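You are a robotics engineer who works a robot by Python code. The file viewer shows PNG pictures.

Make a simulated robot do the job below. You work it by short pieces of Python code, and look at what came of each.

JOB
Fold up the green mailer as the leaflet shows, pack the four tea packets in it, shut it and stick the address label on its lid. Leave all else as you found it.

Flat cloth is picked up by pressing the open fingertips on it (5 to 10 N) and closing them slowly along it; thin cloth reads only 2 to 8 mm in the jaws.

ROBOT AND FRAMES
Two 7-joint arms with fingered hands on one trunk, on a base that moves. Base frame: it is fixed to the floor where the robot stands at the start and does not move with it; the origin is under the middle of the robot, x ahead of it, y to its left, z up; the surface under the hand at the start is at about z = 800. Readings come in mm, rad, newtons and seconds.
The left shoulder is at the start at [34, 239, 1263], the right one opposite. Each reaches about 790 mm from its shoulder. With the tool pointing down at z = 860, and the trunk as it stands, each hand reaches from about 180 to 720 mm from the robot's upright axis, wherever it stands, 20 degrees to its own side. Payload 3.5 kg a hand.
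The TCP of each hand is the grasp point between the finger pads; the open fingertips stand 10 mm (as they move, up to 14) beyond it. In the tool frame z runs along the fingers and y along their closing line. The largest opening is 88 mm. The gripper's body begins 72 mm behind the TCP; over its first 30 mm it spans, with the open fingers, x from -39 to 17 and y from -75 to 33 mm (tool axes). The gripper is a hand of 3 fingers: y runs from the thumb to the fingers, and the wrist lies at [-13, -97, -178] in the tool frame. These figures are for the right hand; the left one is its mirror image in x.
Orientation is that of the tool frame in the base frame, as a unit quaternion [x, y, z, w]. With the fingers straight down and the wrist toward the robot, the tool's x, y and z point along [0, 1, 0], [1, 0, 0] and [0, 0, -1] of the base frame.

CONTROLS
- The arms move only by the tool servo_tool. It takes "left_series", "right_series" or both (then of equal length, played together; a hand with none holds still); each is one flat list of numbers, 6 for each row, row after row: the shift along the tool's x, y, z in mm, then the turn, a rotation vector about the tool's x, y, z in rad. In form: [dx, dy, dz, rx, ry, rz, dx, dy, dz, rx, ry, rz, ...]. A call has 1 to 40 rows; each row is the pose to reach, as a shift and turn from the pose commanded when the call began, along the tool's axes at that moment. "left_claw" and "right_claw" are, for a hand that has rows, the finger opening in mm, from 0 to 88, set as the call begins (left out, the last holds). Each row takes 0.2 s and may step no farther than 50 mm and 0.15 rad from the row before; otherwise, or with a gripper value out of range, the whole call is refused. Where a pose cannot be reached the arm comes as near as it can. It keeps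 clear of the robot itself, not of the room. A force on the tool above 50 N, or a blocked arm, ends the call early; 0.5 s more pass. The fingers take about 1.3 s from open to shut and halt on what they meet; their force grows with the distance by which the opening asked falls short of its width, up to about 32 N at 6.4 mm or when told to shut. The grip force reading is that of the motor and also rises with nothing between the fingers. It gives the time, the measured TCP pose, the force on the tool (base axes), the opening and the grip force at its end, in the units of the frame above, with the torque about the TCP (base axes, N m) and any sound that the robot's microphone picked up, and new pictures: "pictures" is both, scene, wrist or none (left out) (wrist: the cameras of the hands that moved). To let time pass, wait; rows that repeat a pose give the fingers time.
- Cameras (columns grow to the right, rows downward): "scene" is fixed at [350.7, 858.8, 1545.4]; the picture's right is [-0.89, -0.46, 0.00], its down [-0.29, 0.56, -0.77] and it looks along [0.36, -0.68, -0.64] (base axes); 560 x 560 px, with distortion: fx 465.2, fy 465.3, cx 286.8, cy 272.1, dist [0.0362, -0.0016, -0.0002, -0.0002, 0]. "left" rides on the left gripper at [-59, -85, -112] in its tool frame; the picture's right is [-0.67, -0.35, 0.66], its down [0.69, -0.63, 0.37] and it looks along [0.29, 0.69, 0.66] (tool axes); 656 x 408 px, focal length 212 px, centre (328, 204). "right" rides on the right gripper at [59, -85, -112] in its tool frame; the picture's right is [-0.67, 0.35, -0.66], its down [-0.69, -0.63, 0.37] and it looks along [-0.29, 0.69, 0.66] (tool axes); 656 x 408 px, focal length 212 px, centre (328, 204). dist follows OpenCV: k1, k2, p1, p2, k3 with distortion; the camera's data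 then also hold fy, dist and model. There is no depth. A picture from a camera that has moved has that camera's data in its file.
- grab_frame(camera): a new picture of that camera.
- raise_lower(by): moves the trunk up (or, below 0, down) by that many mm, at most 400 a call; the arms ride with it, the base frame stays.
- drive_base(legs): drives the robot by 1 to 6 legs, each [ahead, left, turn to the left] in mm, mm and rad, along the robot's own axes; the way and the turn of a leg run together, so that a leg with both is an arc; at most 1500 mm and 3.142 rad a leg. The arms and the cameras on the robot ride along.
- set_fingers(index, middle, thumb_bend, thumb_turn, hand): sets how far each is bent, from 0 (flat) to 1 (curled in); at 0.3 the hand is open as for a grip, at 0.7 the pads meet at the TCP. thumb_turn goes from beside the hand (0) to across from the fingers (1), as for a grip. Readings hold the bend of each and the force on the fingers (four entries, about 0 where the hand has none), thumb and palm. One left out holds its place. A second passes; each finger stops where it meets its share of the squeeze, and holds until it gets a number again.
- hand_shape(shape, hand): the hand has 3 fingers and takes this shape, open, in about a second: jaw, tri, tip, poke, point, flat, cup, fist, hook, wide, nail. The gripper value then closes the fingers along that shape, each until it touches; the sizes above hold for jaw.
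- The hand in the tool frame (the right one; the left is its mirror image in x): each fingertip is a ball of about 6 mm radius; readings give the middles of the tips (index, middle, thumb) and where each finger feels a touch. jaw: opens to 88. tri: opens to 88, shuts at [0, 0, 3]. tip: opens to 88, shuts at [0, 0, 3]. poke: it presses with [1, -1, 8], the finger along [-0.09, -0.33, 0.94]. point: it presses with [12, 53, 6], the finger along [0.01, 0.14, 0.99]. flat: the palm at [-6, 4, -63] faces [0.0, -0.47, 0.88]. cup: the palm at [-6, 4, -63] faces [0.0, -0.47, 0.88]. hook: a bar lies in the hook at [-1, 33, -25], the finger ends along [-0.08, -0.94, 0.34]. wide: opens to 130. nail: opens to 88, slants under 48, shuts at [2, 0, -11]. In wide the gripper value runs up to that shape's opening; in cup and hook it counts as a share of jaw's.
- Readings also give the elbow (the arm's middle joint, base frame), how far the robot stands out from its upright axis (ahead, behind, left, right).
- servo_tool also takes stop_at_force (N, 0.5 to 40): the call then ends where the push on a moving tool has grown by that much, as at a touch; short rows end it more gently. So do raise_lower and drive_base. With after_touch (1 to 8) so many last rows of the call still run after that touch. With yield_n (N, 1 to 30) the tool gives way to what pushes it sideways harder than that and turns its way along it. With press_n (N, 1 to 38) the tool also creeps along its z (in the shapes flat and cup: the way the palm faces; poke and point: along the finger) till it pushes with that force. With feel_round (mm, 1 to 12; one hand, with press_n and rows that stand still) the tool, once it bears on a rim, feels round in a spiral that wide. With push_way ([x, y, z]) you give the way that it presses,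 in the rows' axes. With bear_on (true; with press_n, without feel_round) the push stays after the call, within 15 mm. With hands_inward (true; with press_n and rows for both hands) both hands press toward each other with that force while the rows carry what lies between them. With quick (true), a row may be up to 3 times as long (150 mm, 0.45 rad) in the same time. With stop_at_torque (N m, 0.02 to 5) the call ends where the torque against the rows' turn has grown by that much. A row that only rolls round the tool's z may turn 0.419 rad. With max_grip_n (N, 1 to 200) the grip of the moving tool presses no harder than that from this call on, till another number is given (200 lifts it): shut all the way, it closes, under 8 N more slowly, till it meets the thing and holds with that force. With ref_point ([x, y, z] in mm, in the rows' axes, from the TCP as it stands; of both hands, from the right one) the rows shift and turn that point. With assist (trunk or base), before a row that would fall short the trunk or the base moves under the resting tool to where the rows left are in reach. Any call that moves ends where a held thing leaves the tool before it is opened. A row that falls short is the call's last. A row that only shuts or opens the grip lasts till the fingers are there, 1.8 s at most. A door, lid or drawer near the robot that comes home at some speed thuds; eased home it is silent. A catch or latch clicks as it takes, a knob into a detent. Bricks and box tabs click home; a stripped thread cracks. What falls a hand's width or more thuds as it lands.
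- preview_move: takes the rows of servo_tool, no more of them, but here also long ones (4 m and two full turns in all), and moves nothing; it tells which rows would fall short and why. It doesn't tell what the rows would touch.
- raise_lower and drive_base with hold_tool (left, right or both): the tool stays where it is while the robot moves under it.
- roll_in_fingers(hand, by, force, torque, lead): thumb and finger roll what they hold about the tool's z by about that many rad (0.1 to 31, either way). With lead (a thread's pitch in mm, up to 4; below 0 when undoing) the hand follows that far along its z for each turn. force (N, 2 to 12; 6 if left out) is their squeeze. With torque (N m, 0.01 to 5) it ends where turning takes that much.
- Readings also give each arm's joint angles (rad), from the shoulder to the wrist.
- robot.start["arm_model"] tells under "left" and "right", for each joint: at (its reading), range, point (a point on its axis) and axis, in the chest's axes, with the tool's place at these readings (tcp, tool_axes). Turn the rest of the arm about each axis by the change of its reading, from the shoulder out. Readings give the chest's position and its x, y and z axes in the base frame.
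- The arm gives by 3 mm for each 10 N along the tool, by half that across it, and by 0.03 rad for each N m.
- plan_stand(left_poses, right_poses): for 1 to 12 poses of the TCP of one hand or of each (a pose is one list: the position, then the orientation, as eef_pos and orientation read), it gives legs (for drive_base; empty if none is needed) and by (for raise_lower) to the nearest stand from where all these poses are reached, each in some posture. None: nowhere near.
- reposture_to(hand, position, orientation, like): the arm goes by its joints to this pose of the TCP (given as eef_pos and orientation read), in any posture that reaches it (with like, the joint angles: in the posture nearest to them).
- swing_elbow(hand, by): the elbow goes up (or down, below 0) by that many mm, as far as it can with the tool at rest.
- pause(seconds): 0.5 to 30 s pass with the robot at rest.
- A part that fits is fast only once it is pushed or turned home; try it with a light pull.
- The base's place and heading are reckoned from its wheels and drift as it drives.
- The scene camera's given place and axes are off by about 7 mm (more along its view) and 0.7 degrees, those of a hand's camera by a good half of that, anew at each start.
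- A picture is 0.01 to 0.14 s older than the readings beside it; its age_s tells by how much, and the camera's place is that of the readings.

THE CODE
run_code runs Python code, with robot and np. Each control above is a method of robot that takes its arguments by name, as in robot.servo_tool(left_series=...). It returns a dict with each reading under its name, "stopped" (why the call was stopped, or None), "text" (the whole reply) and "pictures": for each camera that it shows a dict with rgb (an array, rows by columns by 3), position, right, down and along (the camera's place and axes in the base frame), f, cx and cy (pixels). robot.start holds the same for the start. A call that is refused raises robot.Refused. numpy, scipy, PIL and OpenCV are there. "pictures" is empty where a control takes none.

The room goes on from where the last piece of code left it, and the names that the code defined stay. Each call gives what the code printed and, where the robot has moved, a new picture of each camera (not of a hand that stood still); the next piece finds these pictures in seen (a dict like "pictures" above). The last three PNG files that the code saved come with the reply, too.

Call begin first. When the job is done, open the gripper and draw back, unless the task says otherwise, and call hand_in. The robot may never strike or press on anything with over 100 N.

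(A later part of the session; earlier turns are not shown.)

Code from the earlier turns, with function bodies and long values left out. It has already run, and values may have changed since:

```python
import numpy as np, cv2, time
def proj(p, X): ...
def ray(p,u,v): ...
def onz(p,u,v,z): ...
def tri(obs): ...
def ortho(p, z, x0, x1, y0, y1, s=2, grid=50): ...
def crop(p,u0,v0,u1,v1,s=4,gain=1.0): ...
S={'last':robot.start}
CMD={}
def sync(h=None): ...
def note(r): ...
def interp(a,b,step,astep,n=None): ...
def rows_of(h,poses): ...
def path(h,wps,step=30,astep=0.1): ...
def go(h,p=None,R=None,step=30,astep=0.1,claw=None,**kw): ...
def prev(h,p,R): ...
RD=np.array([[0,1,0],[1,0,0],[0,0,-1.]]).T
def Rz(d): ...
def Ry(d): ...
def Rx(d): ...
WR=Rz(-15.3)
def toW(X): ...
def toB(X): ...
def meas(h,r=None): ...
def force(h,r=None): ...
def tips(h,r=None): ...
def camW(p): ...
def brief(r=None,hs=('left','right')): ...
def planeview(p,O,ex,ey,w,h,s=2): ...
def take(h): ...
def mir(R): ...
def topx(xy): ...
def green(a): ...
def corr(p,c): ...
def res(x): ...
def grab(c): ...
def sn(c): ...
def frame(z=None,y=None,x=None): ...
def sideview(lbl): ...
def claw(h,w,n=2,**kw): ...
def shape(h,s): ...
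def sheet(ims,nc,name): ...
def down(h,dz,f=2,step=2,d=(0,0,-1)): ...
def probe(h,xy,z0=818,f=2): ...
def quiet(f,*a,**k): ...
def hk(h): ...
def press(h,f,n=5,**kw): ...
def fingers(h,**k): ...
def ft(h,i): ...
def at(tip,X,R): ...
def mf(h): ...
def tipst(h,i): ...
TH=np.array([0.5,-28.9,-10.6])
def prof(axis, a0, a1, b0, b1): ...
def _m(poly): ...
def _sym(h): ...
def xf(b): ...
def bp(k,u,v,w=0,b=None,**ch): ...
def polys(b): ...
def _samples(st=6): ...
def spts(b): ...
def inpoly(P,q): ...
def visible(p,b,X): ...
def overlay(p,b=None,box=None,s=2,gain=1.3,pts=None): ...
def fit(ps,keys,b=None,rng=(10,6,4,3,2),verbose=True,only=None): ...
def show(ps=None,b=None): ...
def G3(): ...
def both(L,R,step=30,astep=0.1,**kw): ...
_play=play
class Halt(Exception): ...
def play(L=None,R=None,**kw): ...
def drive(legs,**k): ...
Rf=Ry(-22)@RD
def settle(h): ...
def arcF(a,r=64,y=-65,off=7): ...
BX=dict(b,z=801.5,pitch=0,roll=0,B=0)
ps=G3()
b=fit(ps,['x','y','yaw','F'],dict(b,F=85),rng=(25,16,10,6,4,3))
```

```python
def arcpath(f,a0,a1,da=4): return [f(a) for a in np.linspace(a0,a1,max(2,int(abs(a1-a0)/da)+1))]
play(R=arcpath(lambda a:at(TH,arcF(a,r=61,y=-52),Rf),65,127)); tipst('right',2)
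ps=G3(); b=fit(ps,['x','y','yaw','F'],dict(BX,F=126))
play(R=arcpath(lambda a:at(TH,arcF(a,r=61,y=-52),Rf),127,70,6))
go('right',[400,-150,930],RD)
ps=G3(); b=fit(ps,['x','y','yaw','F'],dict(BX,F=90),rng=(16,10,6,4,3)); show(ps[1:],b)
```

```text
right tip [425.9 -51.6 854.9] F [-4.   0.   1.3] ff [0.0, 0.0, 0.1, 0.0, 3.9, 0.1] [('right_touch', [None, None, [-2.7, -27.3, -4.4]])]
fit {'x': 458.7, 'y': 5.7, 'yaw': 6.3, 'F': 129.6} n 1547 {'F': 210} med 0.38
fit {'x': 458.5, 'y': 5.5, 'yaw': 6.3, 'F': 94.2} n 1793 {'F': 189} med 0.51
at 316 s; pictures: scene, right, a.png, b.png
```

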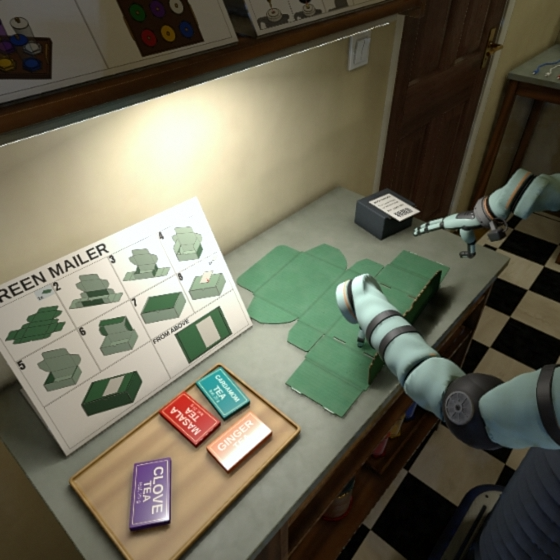

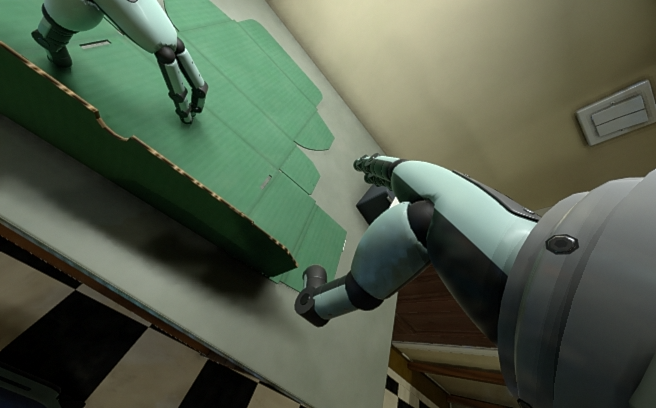

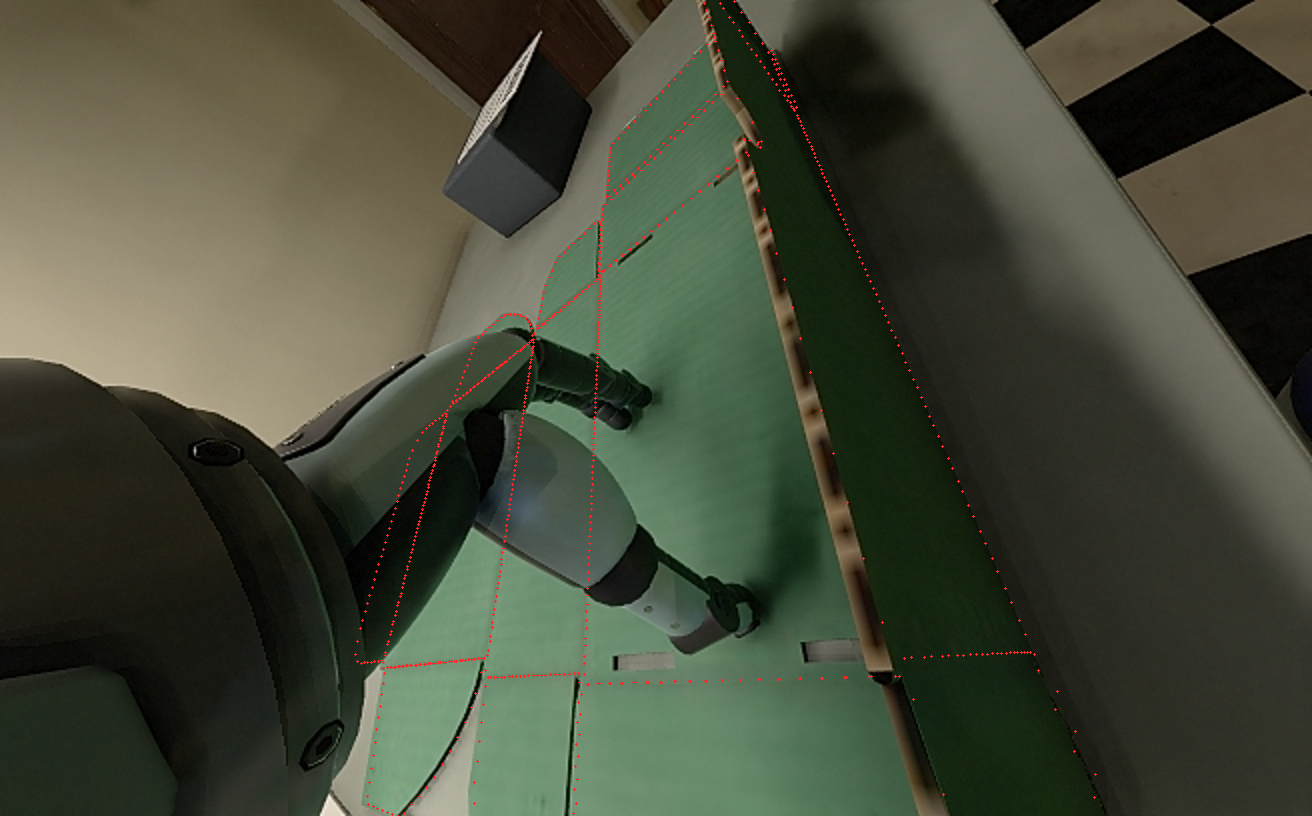

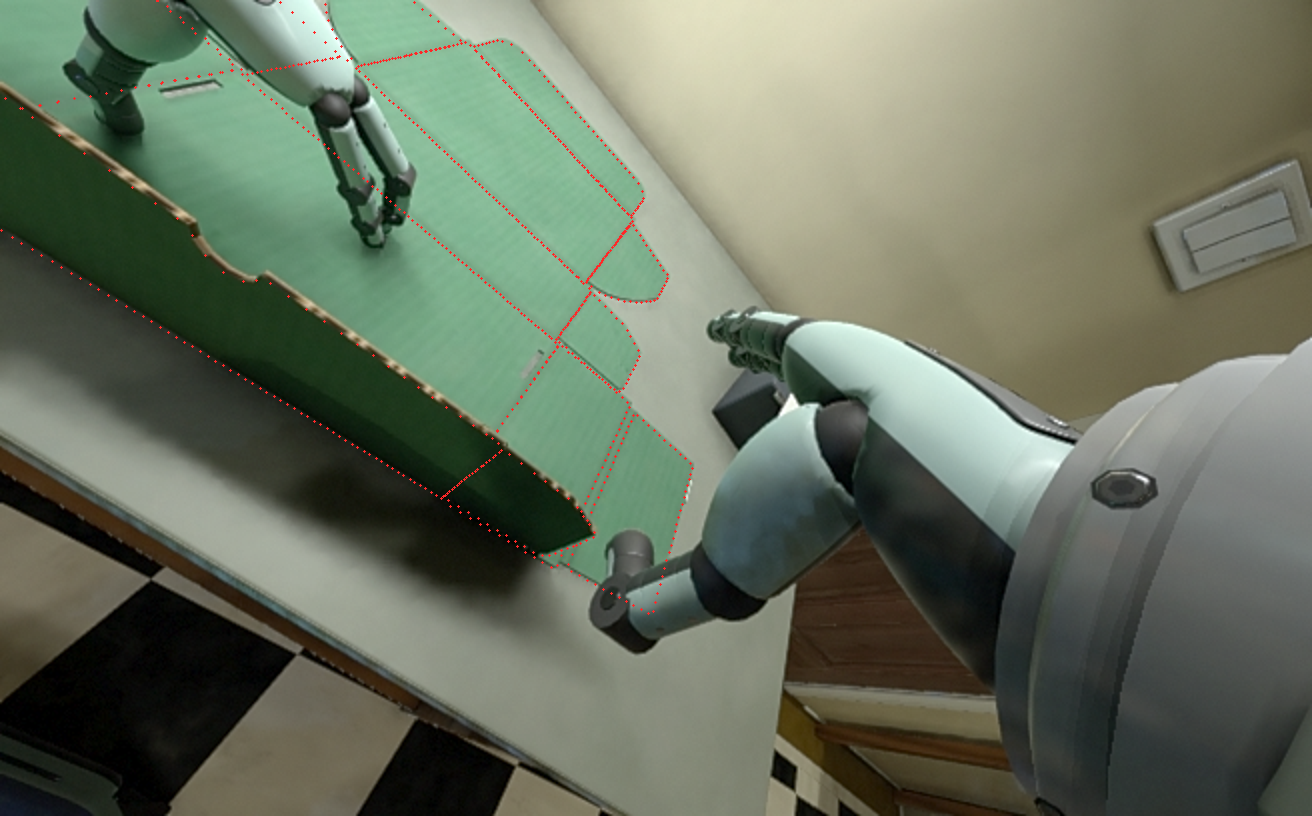

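```python
BX=b
def lift(h,dz,step=10):
    sync(h)
    tgt=CMD[h][0]+[0,0,dz]
    for i in range(3):
        r=_play(**{hk(h):path(h,[(tgt,None)],step)})
        if not r['stopped']: break
lift('left',15,5); go('left',[465,70,930],None); go('left',[430,200,960],Rz(-30)@RD)
shape('right','jaw'); go('right',[400,-200,960],RD)
def trunk(by,**k):
    r=note(robot.raise_lower(by=by,**k)); sync(); st()
def st():
    r=S['last']; print('chest',toW(r['chest position']),'up',np.array(r['chest axes'][2])@WR*100,'travel',r['trunk travel left (down, up)'],'elbows',toW(r['left_elbow']),toW(r['right_elbow']))
st(); trunk(-150,hold_tool='both'); brief()
print(prev('left',[555,146,830],Rz(-84)@RD))
```

```text
!! left off by 10.0 mm 0.030 rad
  !! left off by 10.8 mm 0.031 rad
  !! left off by 9.0 mm 0.030 rad
chest [ -83.9    0.4 1258.6] up [ 4.3 -0.  99.9] travel [-334.0, 121.0] elbows [ 121.3  396.1 1056.5] [ 132.3 -437.3 1102.6]
chest [ -38.     2.  1104.3] up [19.6  0.1 98. ] travel [-184.0, 271.0] elbows [205.5 440.6 983.7] [ 206.7 -462.2 1048.2]
t 328.5 stop=None
  left p=[434.1 198.1 953.5] F=[-0.1 -0.  -0.9] w=81.6 g=0.0 ff=[0.1 0.1 0.  0.  0.1 0.1]
  right p=[ 401.3 -195.9  959.6] F=[0.2 0.1 0. ] w=80.9 g=0.0 ff=[0.  0.1 0.  0.  0.  0. ]
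every row is in reach
left fingertips at the last pose, as now bent (base frame): [[618.0, 182.0, 827.0], [632.0, 179.0, 826.0], [639.0, 279.0, 828.0]]
at 329 s; pictures: scene, right, left
```

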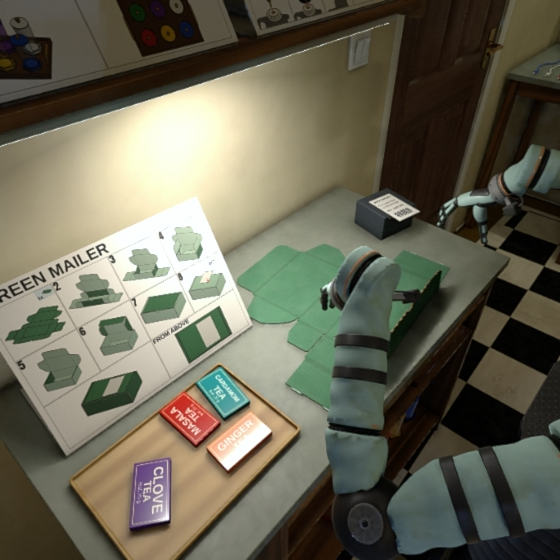

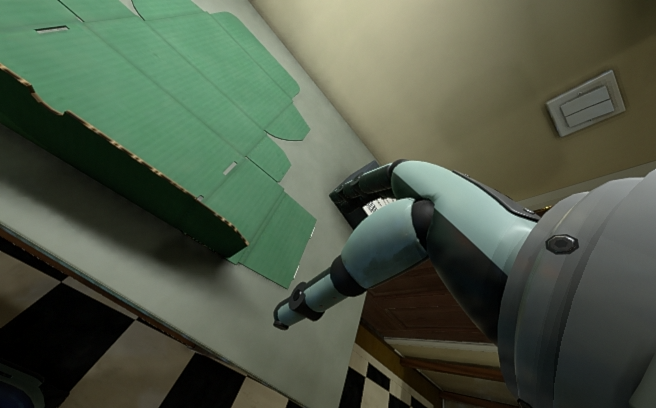

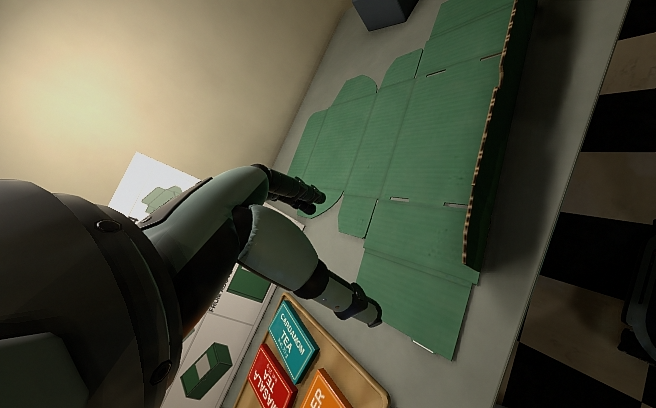

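```python
def lift(h,dz,step=10):
    sync(h); tgt=CMD[h][0]+[0,0,dz]
    for i in range(3):
        r=_play(**{hk(h):path(h,[(tgt,None)],step)})
        if not r['stopped']: break
    note(robot.pause(seconds=0.5)); sync(h)
def prevp(h,Q):
    t=robot.preview_move(**{h+'_series':rows_of(h,Q)})['text']; return t.split('\n')[0]
note(robot.pause(seconds=0.5)); sync()
ps=G3(); BX=fit(ps,['x','y','yaw','F'])
def Bw(x,y,z): return np.array([BX['x'],BX['y'],800.])+Rz(BX['yaw'])@np.array([x,y,z],float)
def BR(R): return Rz(BX['yaw'])@R
def swing(th,rel):
    c=np.array([69.2,0,1.2]); g=np.array([-69.2+58*np.sin(np.radians(BX['F']-90)),-35,59.])
    R=BR(Ry(BX['F']-90+th+rel)@RD)
    return at(np.array([0,0,3.]),Bw(*(c+Ry(th)@(g-c))),R)
Q=[swing(t,-t*25/60) for t in range(0,61,5)]
print(prevp('right',Q))
RL=BR(Rz(-90)@Ry(6)@RD); LP=at(np.array([2,49.5,2.5]),Bw(105,80,25),RL); print(LP[0],prevp('left',[LP]))
```

```text
fit {'x': 457.5, 'y': 6.3, 'yaw': 6.1, 'F': 94.5} n 1878 {'F': 217} med 0.40
every row is in reach
[546.2 145.6 832.7] every row is in reach
at 332 s; pictures: scene
```

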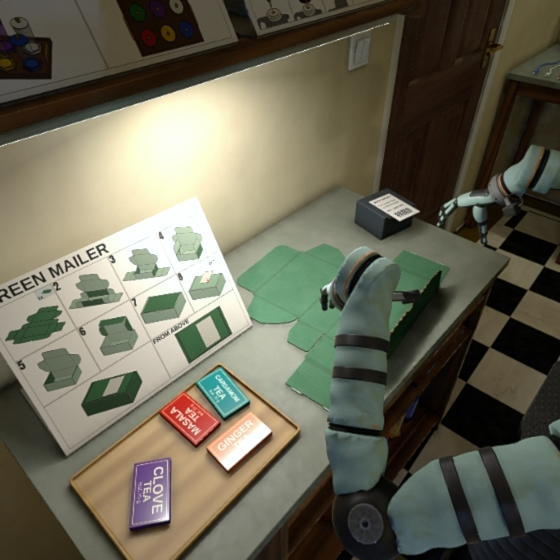

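```python
go('left',LP[0]+[0,0,80],RL,claw=88); settle('left'); go('left',LP[0]+[0,0,-9],RL,step=15); quiet(down,'left',14,2,1); press('left',20,7); brief(hs=['left']); st()
p,R=swing(0,0)
go('right',p+[0,0,70],R,claw=40); settle('right'); go('right',p,R,step=12); print(tips('right'))
claw('right',0,2,max_grip_n=16); brief(); print(tips('right'))
```

```text
t 344.2 stop=None
  left p=[544.7 146.8 816.1] F=[-1.   2.9 24.3] w=81.6 g=0.1 ff=[ 0.  23.5  0.1  0.   0.   0. ]
chest [ -41.     0.8 1105.1] up [19.3  0.1 98.1] travel [-184.0, 271.0] elbows [271.9 305.5 956.2] [ 207.6 -464.4 1046.8]
[[421.8 -29.4 860.9]
 [424.6 -43.2 861.5]
 [371.2 -39.6 866.1]]
t 352.1 stop=None
  left p=[544.9 145.7 816.4] F=[-4.1  2.2 21.3] w=81.8 g=0.0 ff=[ 0.1 20.9  0.   0.   0.1  0. ]
  right p=[397.  -37.  864.3] F=[0.4 0.1 0. ] w=0.9 g=15.8 ff=[ 9.4  4.6  0.   0.  14.1  0. ]
[[400.1 -32.  861.3]
 [402.8 -47.3 862.1]
 [391.7 -37.6 862.7]]
at 352 s; pictures: scene, right, left
```

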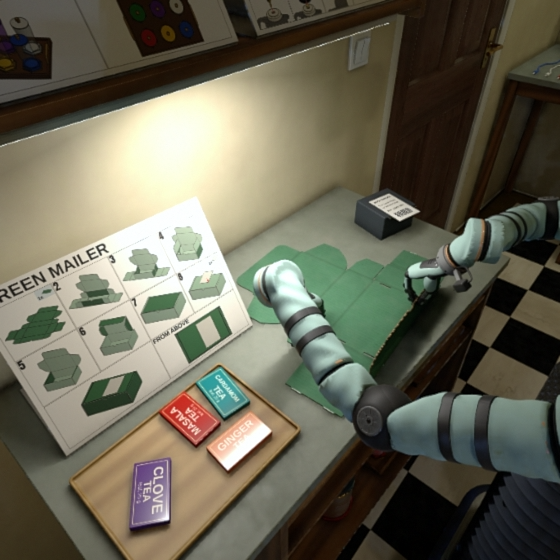

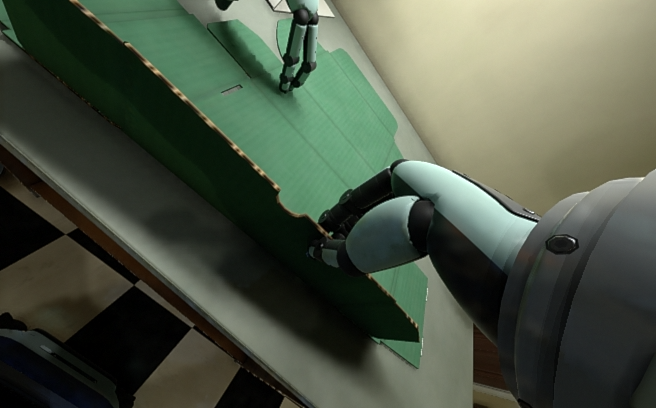

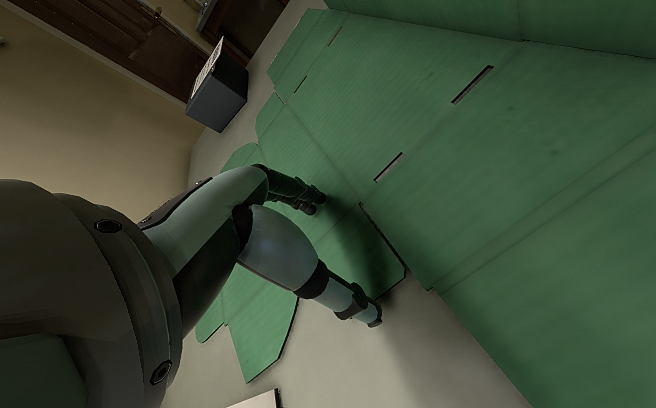

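```python
sw=lambda t:swing(t,-t*25/60)
for t0,t1 in [(0,12),(12,24),(24,36)]:
    play(R=arcpath(sw,t0,t1,3)); print(t1,mf('right'),force('left'),S['last']['right_gripper_width'])
def tilted(th,b=None):
    b=dict(b or BX); c=Bw(69.2,0,1.2); p=c+Rz(b['yaw'])@Ry(th)@np.array([-69.2,0,0])
    return dict(b,x=p[0],y=p[1],z=p[2],pitch=th,B=th)
ps=G3(); b=fit(ps,['x','y','z','yaw','pitch','roll','F','B','lid'],tilted(36)); show(ps,b)
```

```text
12 [ 0.   0.2 -1.3] [-3.   1.5 20.9] 0.0
24 [-0.9 -1.1 -1.8] [-1.1  2.5 21.4] 0.0
36 [-1.3 -1.8 -1.2] [-0.2  1.5 20.6] 0.0
fit {'x': 472.8, 'y': 5.3, 'z': 840.8, 'yaw': 6.9, 'pitch': 34.2, 'roll': 0.1, 'F': 93.4, 'B': 36.2, 'lid': -2.5} n 1624 {'F': 176, 'B': 179, 'lid': 137} med 0.41
at 360 s; pictures: scene, right, a.png, b.png, c.png
```

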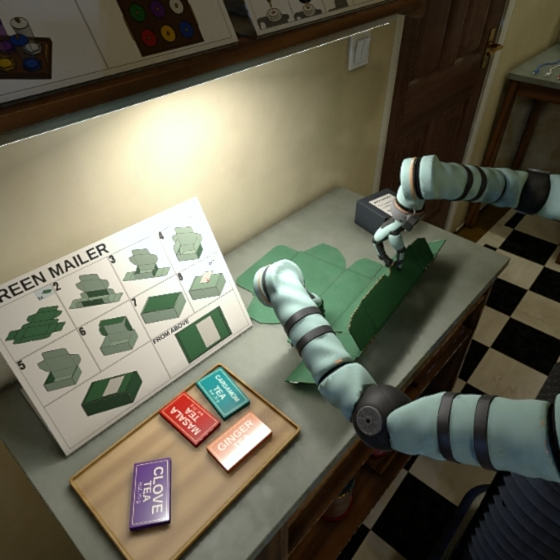

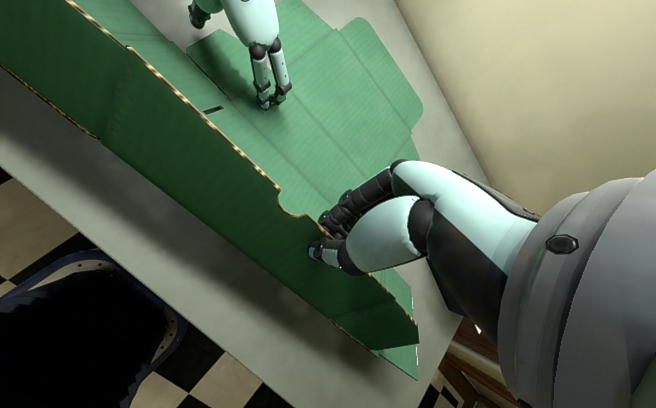

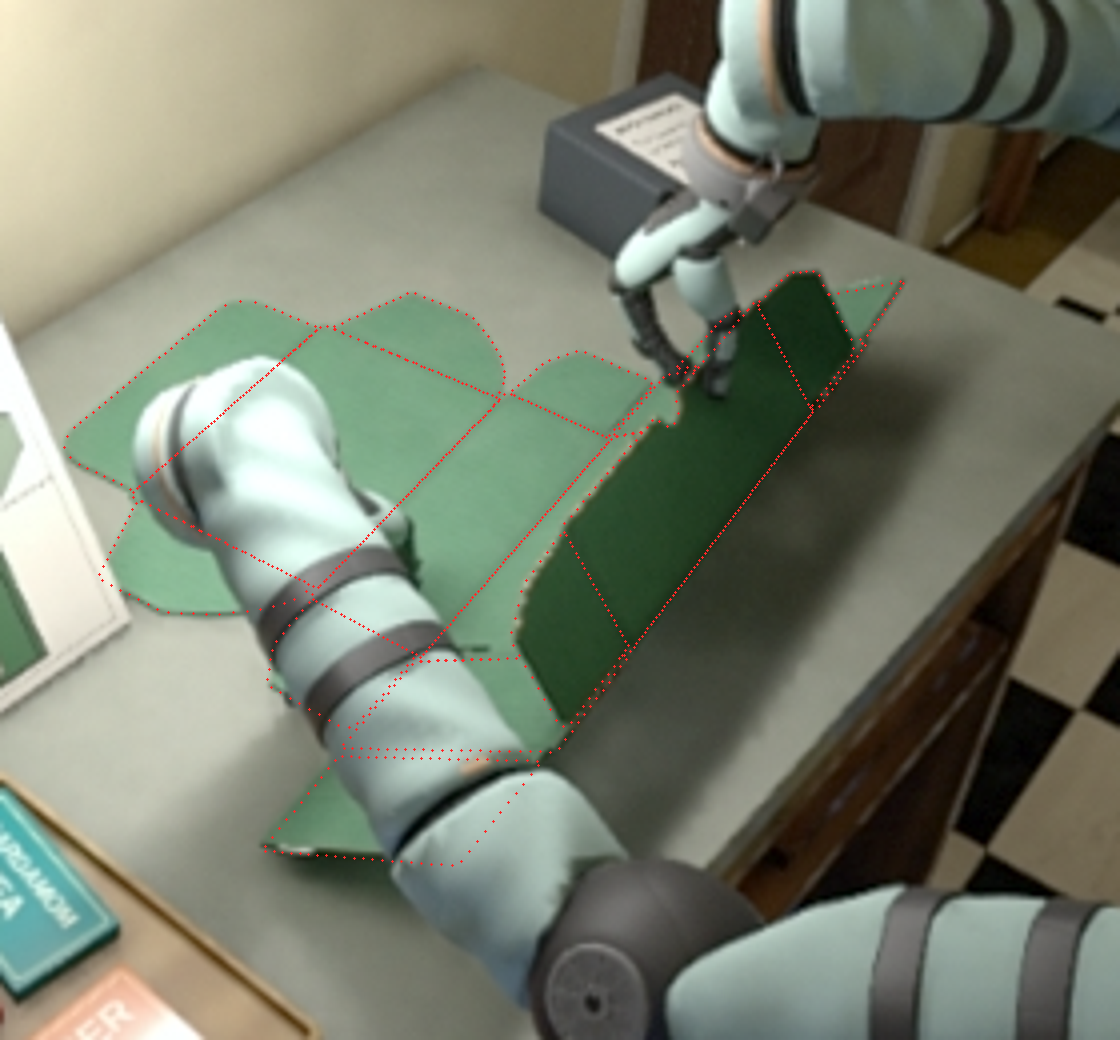

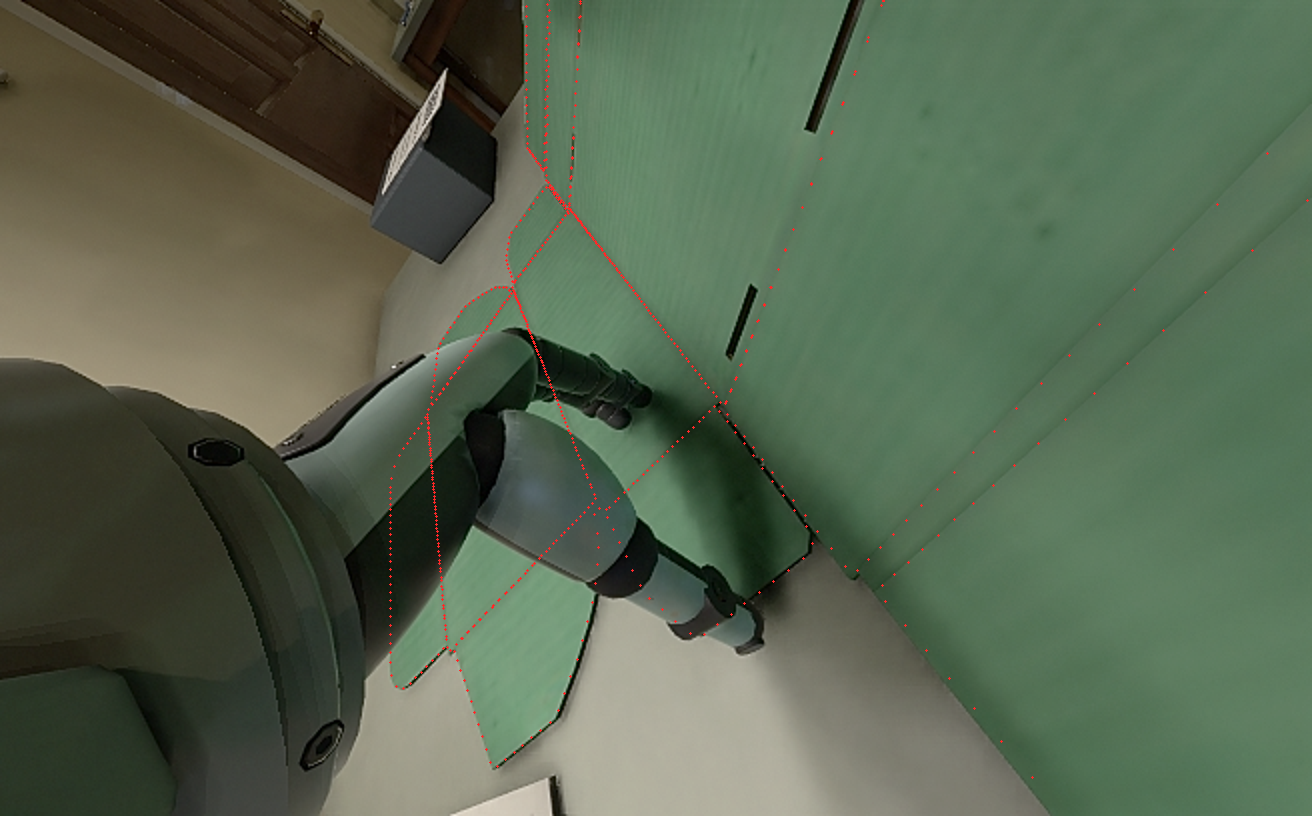

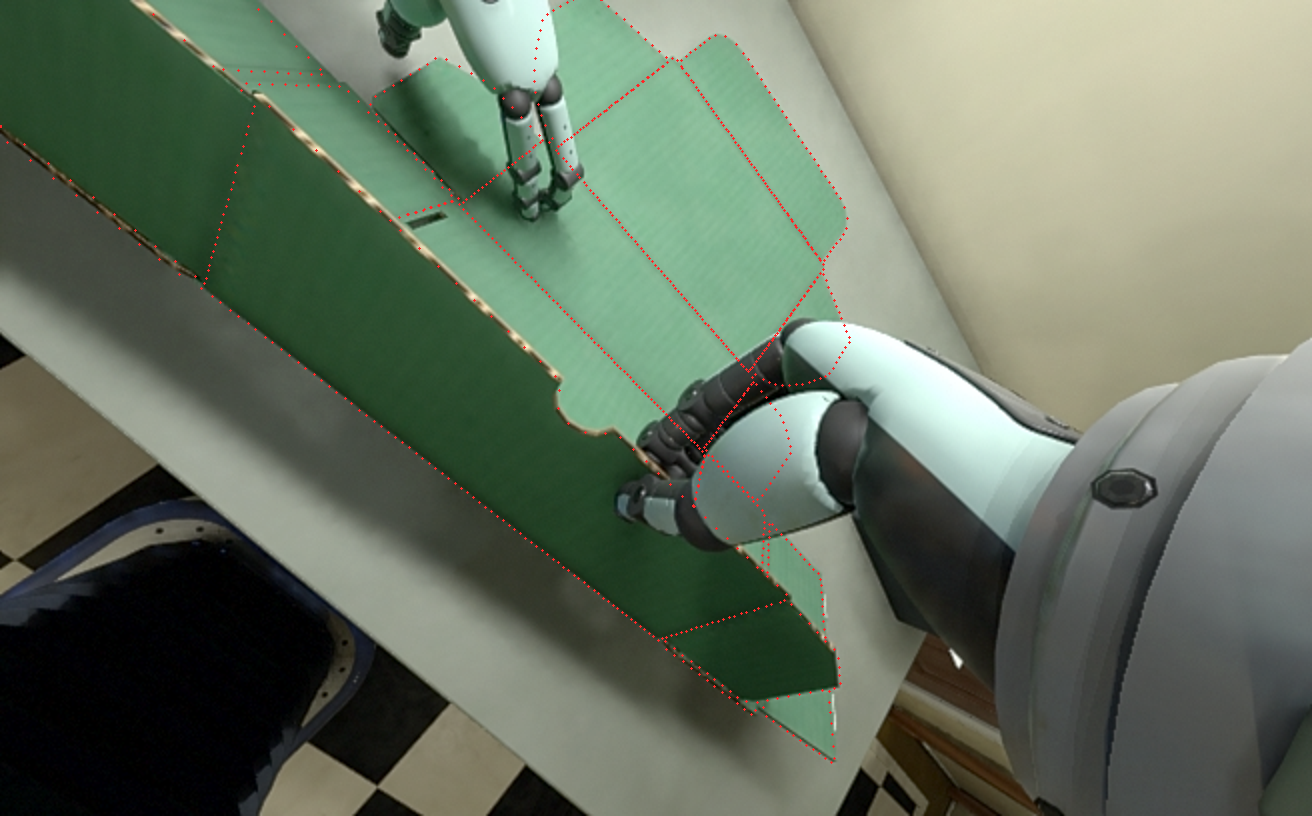

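```python
for t0,t1 in [(36,46),(46,53),(53,59)]:
    play(R=arcpath(sw,t0,t1,3)); f=mf('right'); print(t1,f,force('left'),S['last']['right_gripper_width'])
    if np.linalg.norm(f)>6: break
ps=G3(); b=fit(ps,['x','y','z','yaw','pitch','roll','F','B','lid'],tilted(t1-1.5)); show(ps,b)
```

```text
46 [-1.7 -0.9 -0.3] [ 0.3  1.8 20.2] 0.0
53 [-2.  -2.  -0.2] [-0.1  0.5 20.4] 0.0
59 [-1.6 -2.2 -0. ] [-0.   1.6 19.5] 0.0
fit {'x': 493.0, 'y': 7.2, 'z': 860.7, 'yaw': 7.2, 'pitch': 57.5, 'roll': 0.2, 'F': 93.5, 'B': 58.9, 'lid': -1.8} n 1415 {'F': 158, 'B': 151, 'lid': 138} med 0.40
at 367 s; pictures: scene, right, a.png, b.png, c.png
```

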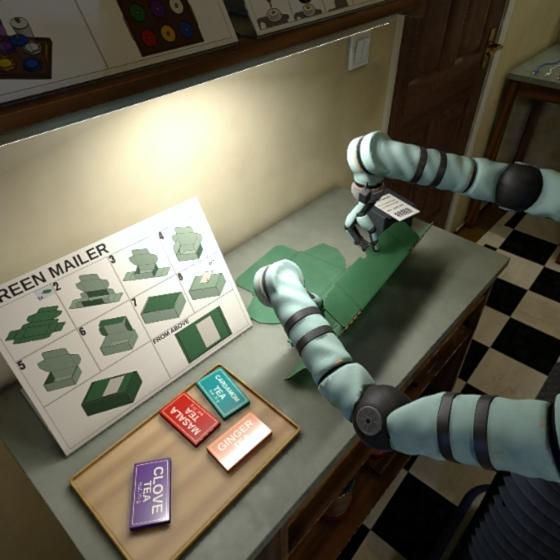

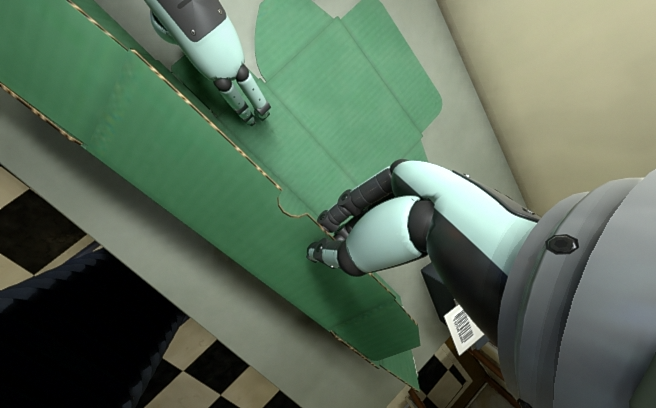

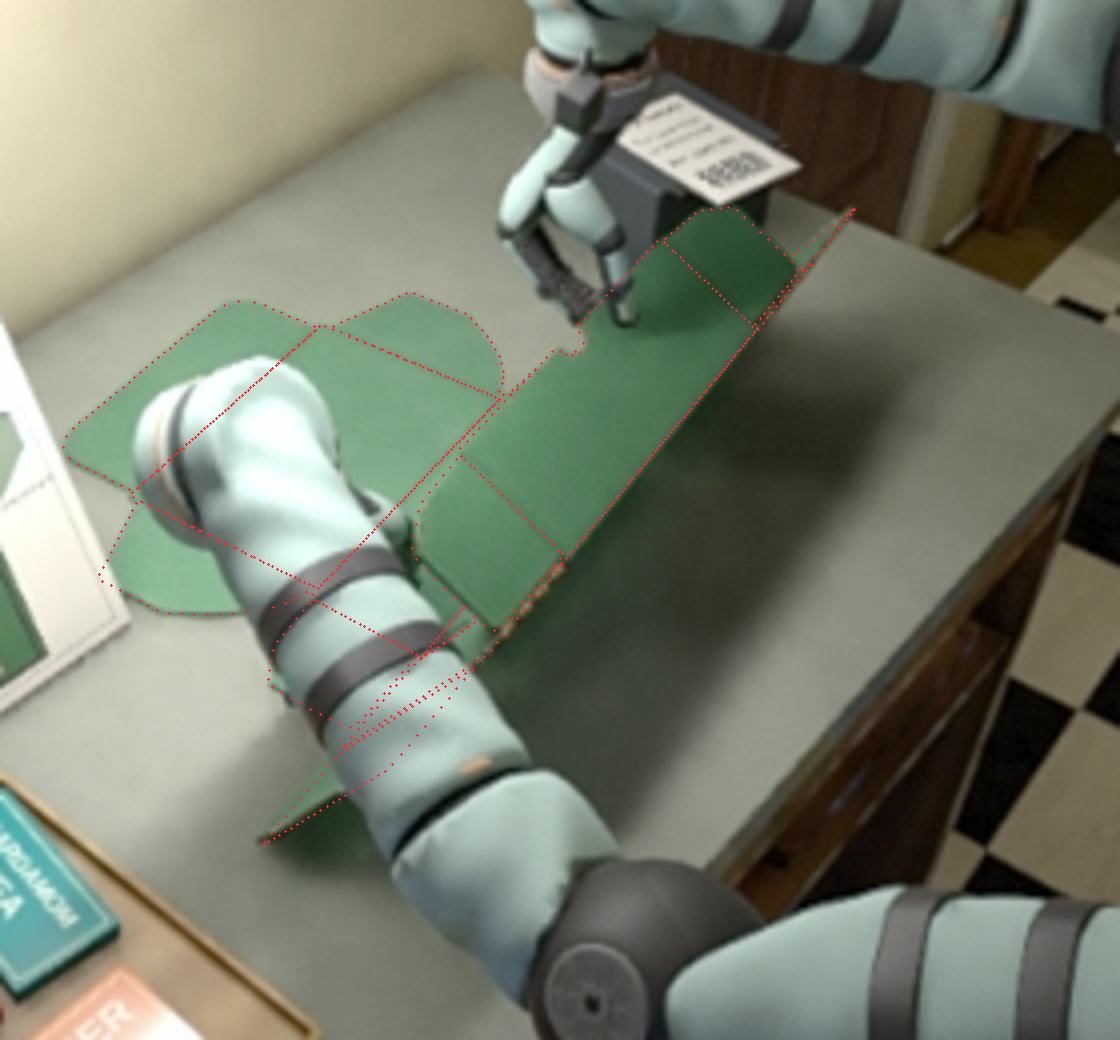

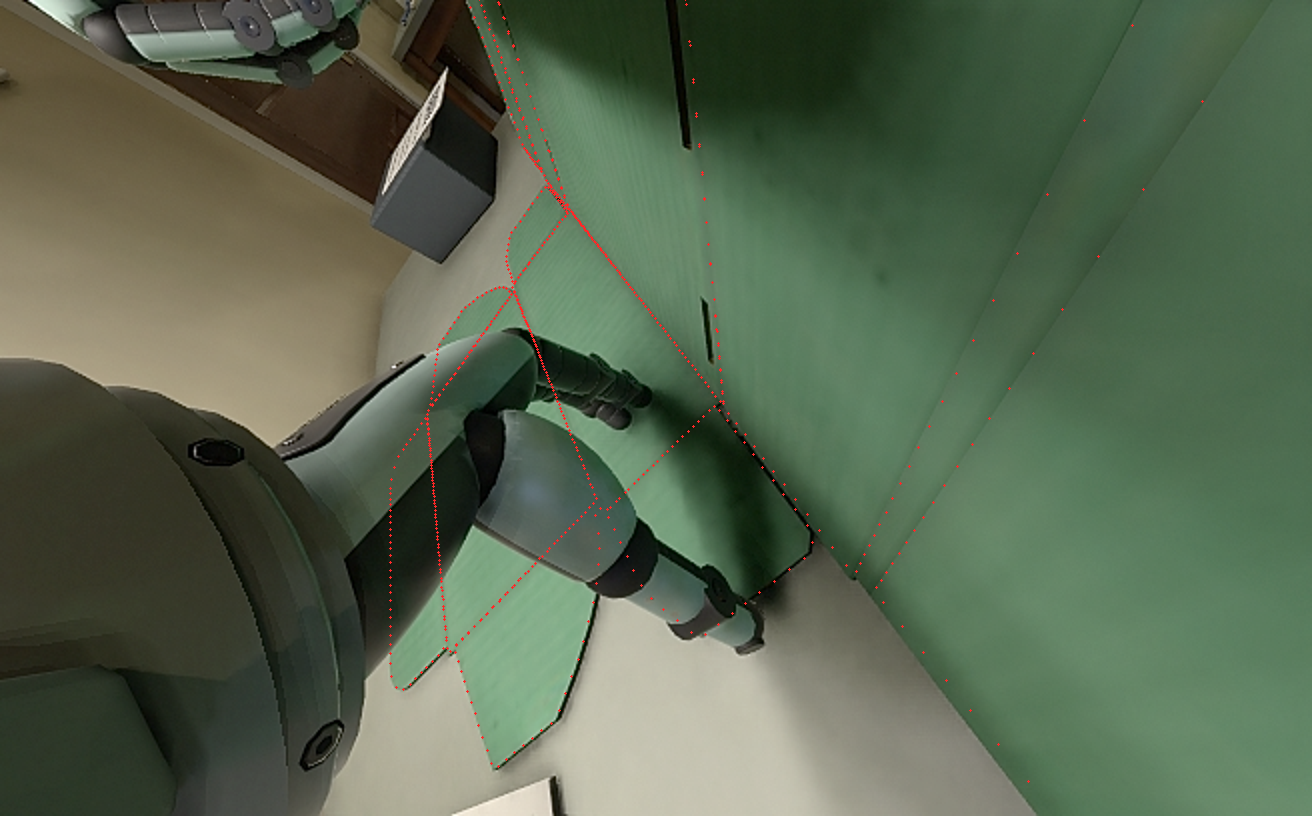

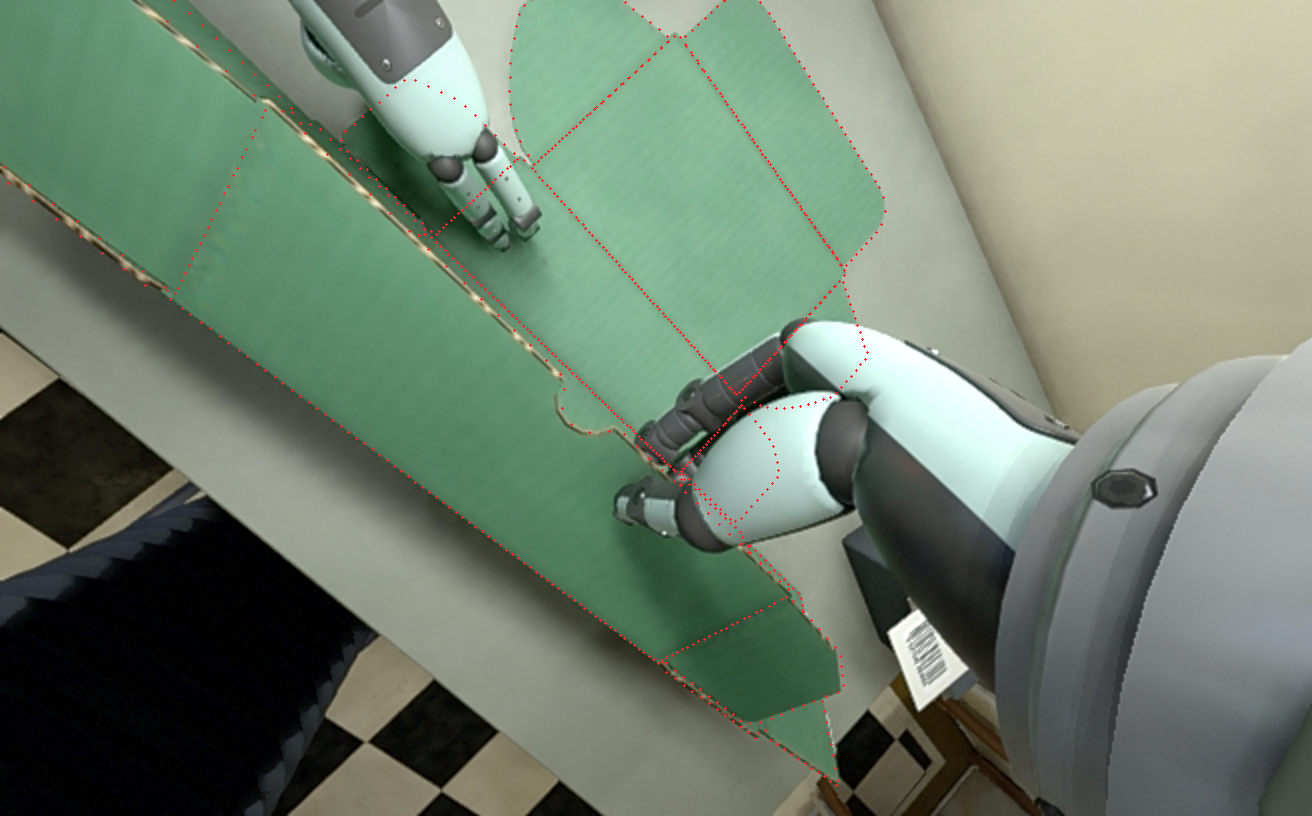

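```python
play(R=arcpath(sw,59,32,3)); print(mf('right'))
lift('left',25,6); go('left',[500,260,900],None); go('left',[430,300,930],Rz(-45)@RD)
Q=[]
for t in np.linspace(32,1,14):
    p,R=sw(t); k=(32-t)/31; Q.append((p+k*np.array([-8,-10,0]),R))
play(R=Q); print(mf('right'))
ps=G3(); b=fit(ps,['x','y','z','yaw','pitch','roll','F','B','lid'],dict(BX,x=BX['x']-8,y=BX['y']-10,B=27,yaw=7),rng=(20,14,10,6,4,3,2)); show(ps[:2],b)
```

```text
[-0.5 -2.8  0.2]
  !! left off by 10.8 mm 0.035 rad
[0.7 0.1 0. ]
fit {'x': 452.6, 'y': -1.9, 'z': 802.3, 'yaw': 7.1, 'pitch': -0.4, 'roll': -0.0, 'F': 94.1, 'B': 27.8, 'lid': 1.1} n 2063 {'F': 238, 'B': 228, 'lid': 200} med 0.40
at 383 s; pictures: scene, right, left, a.png, b.png
```

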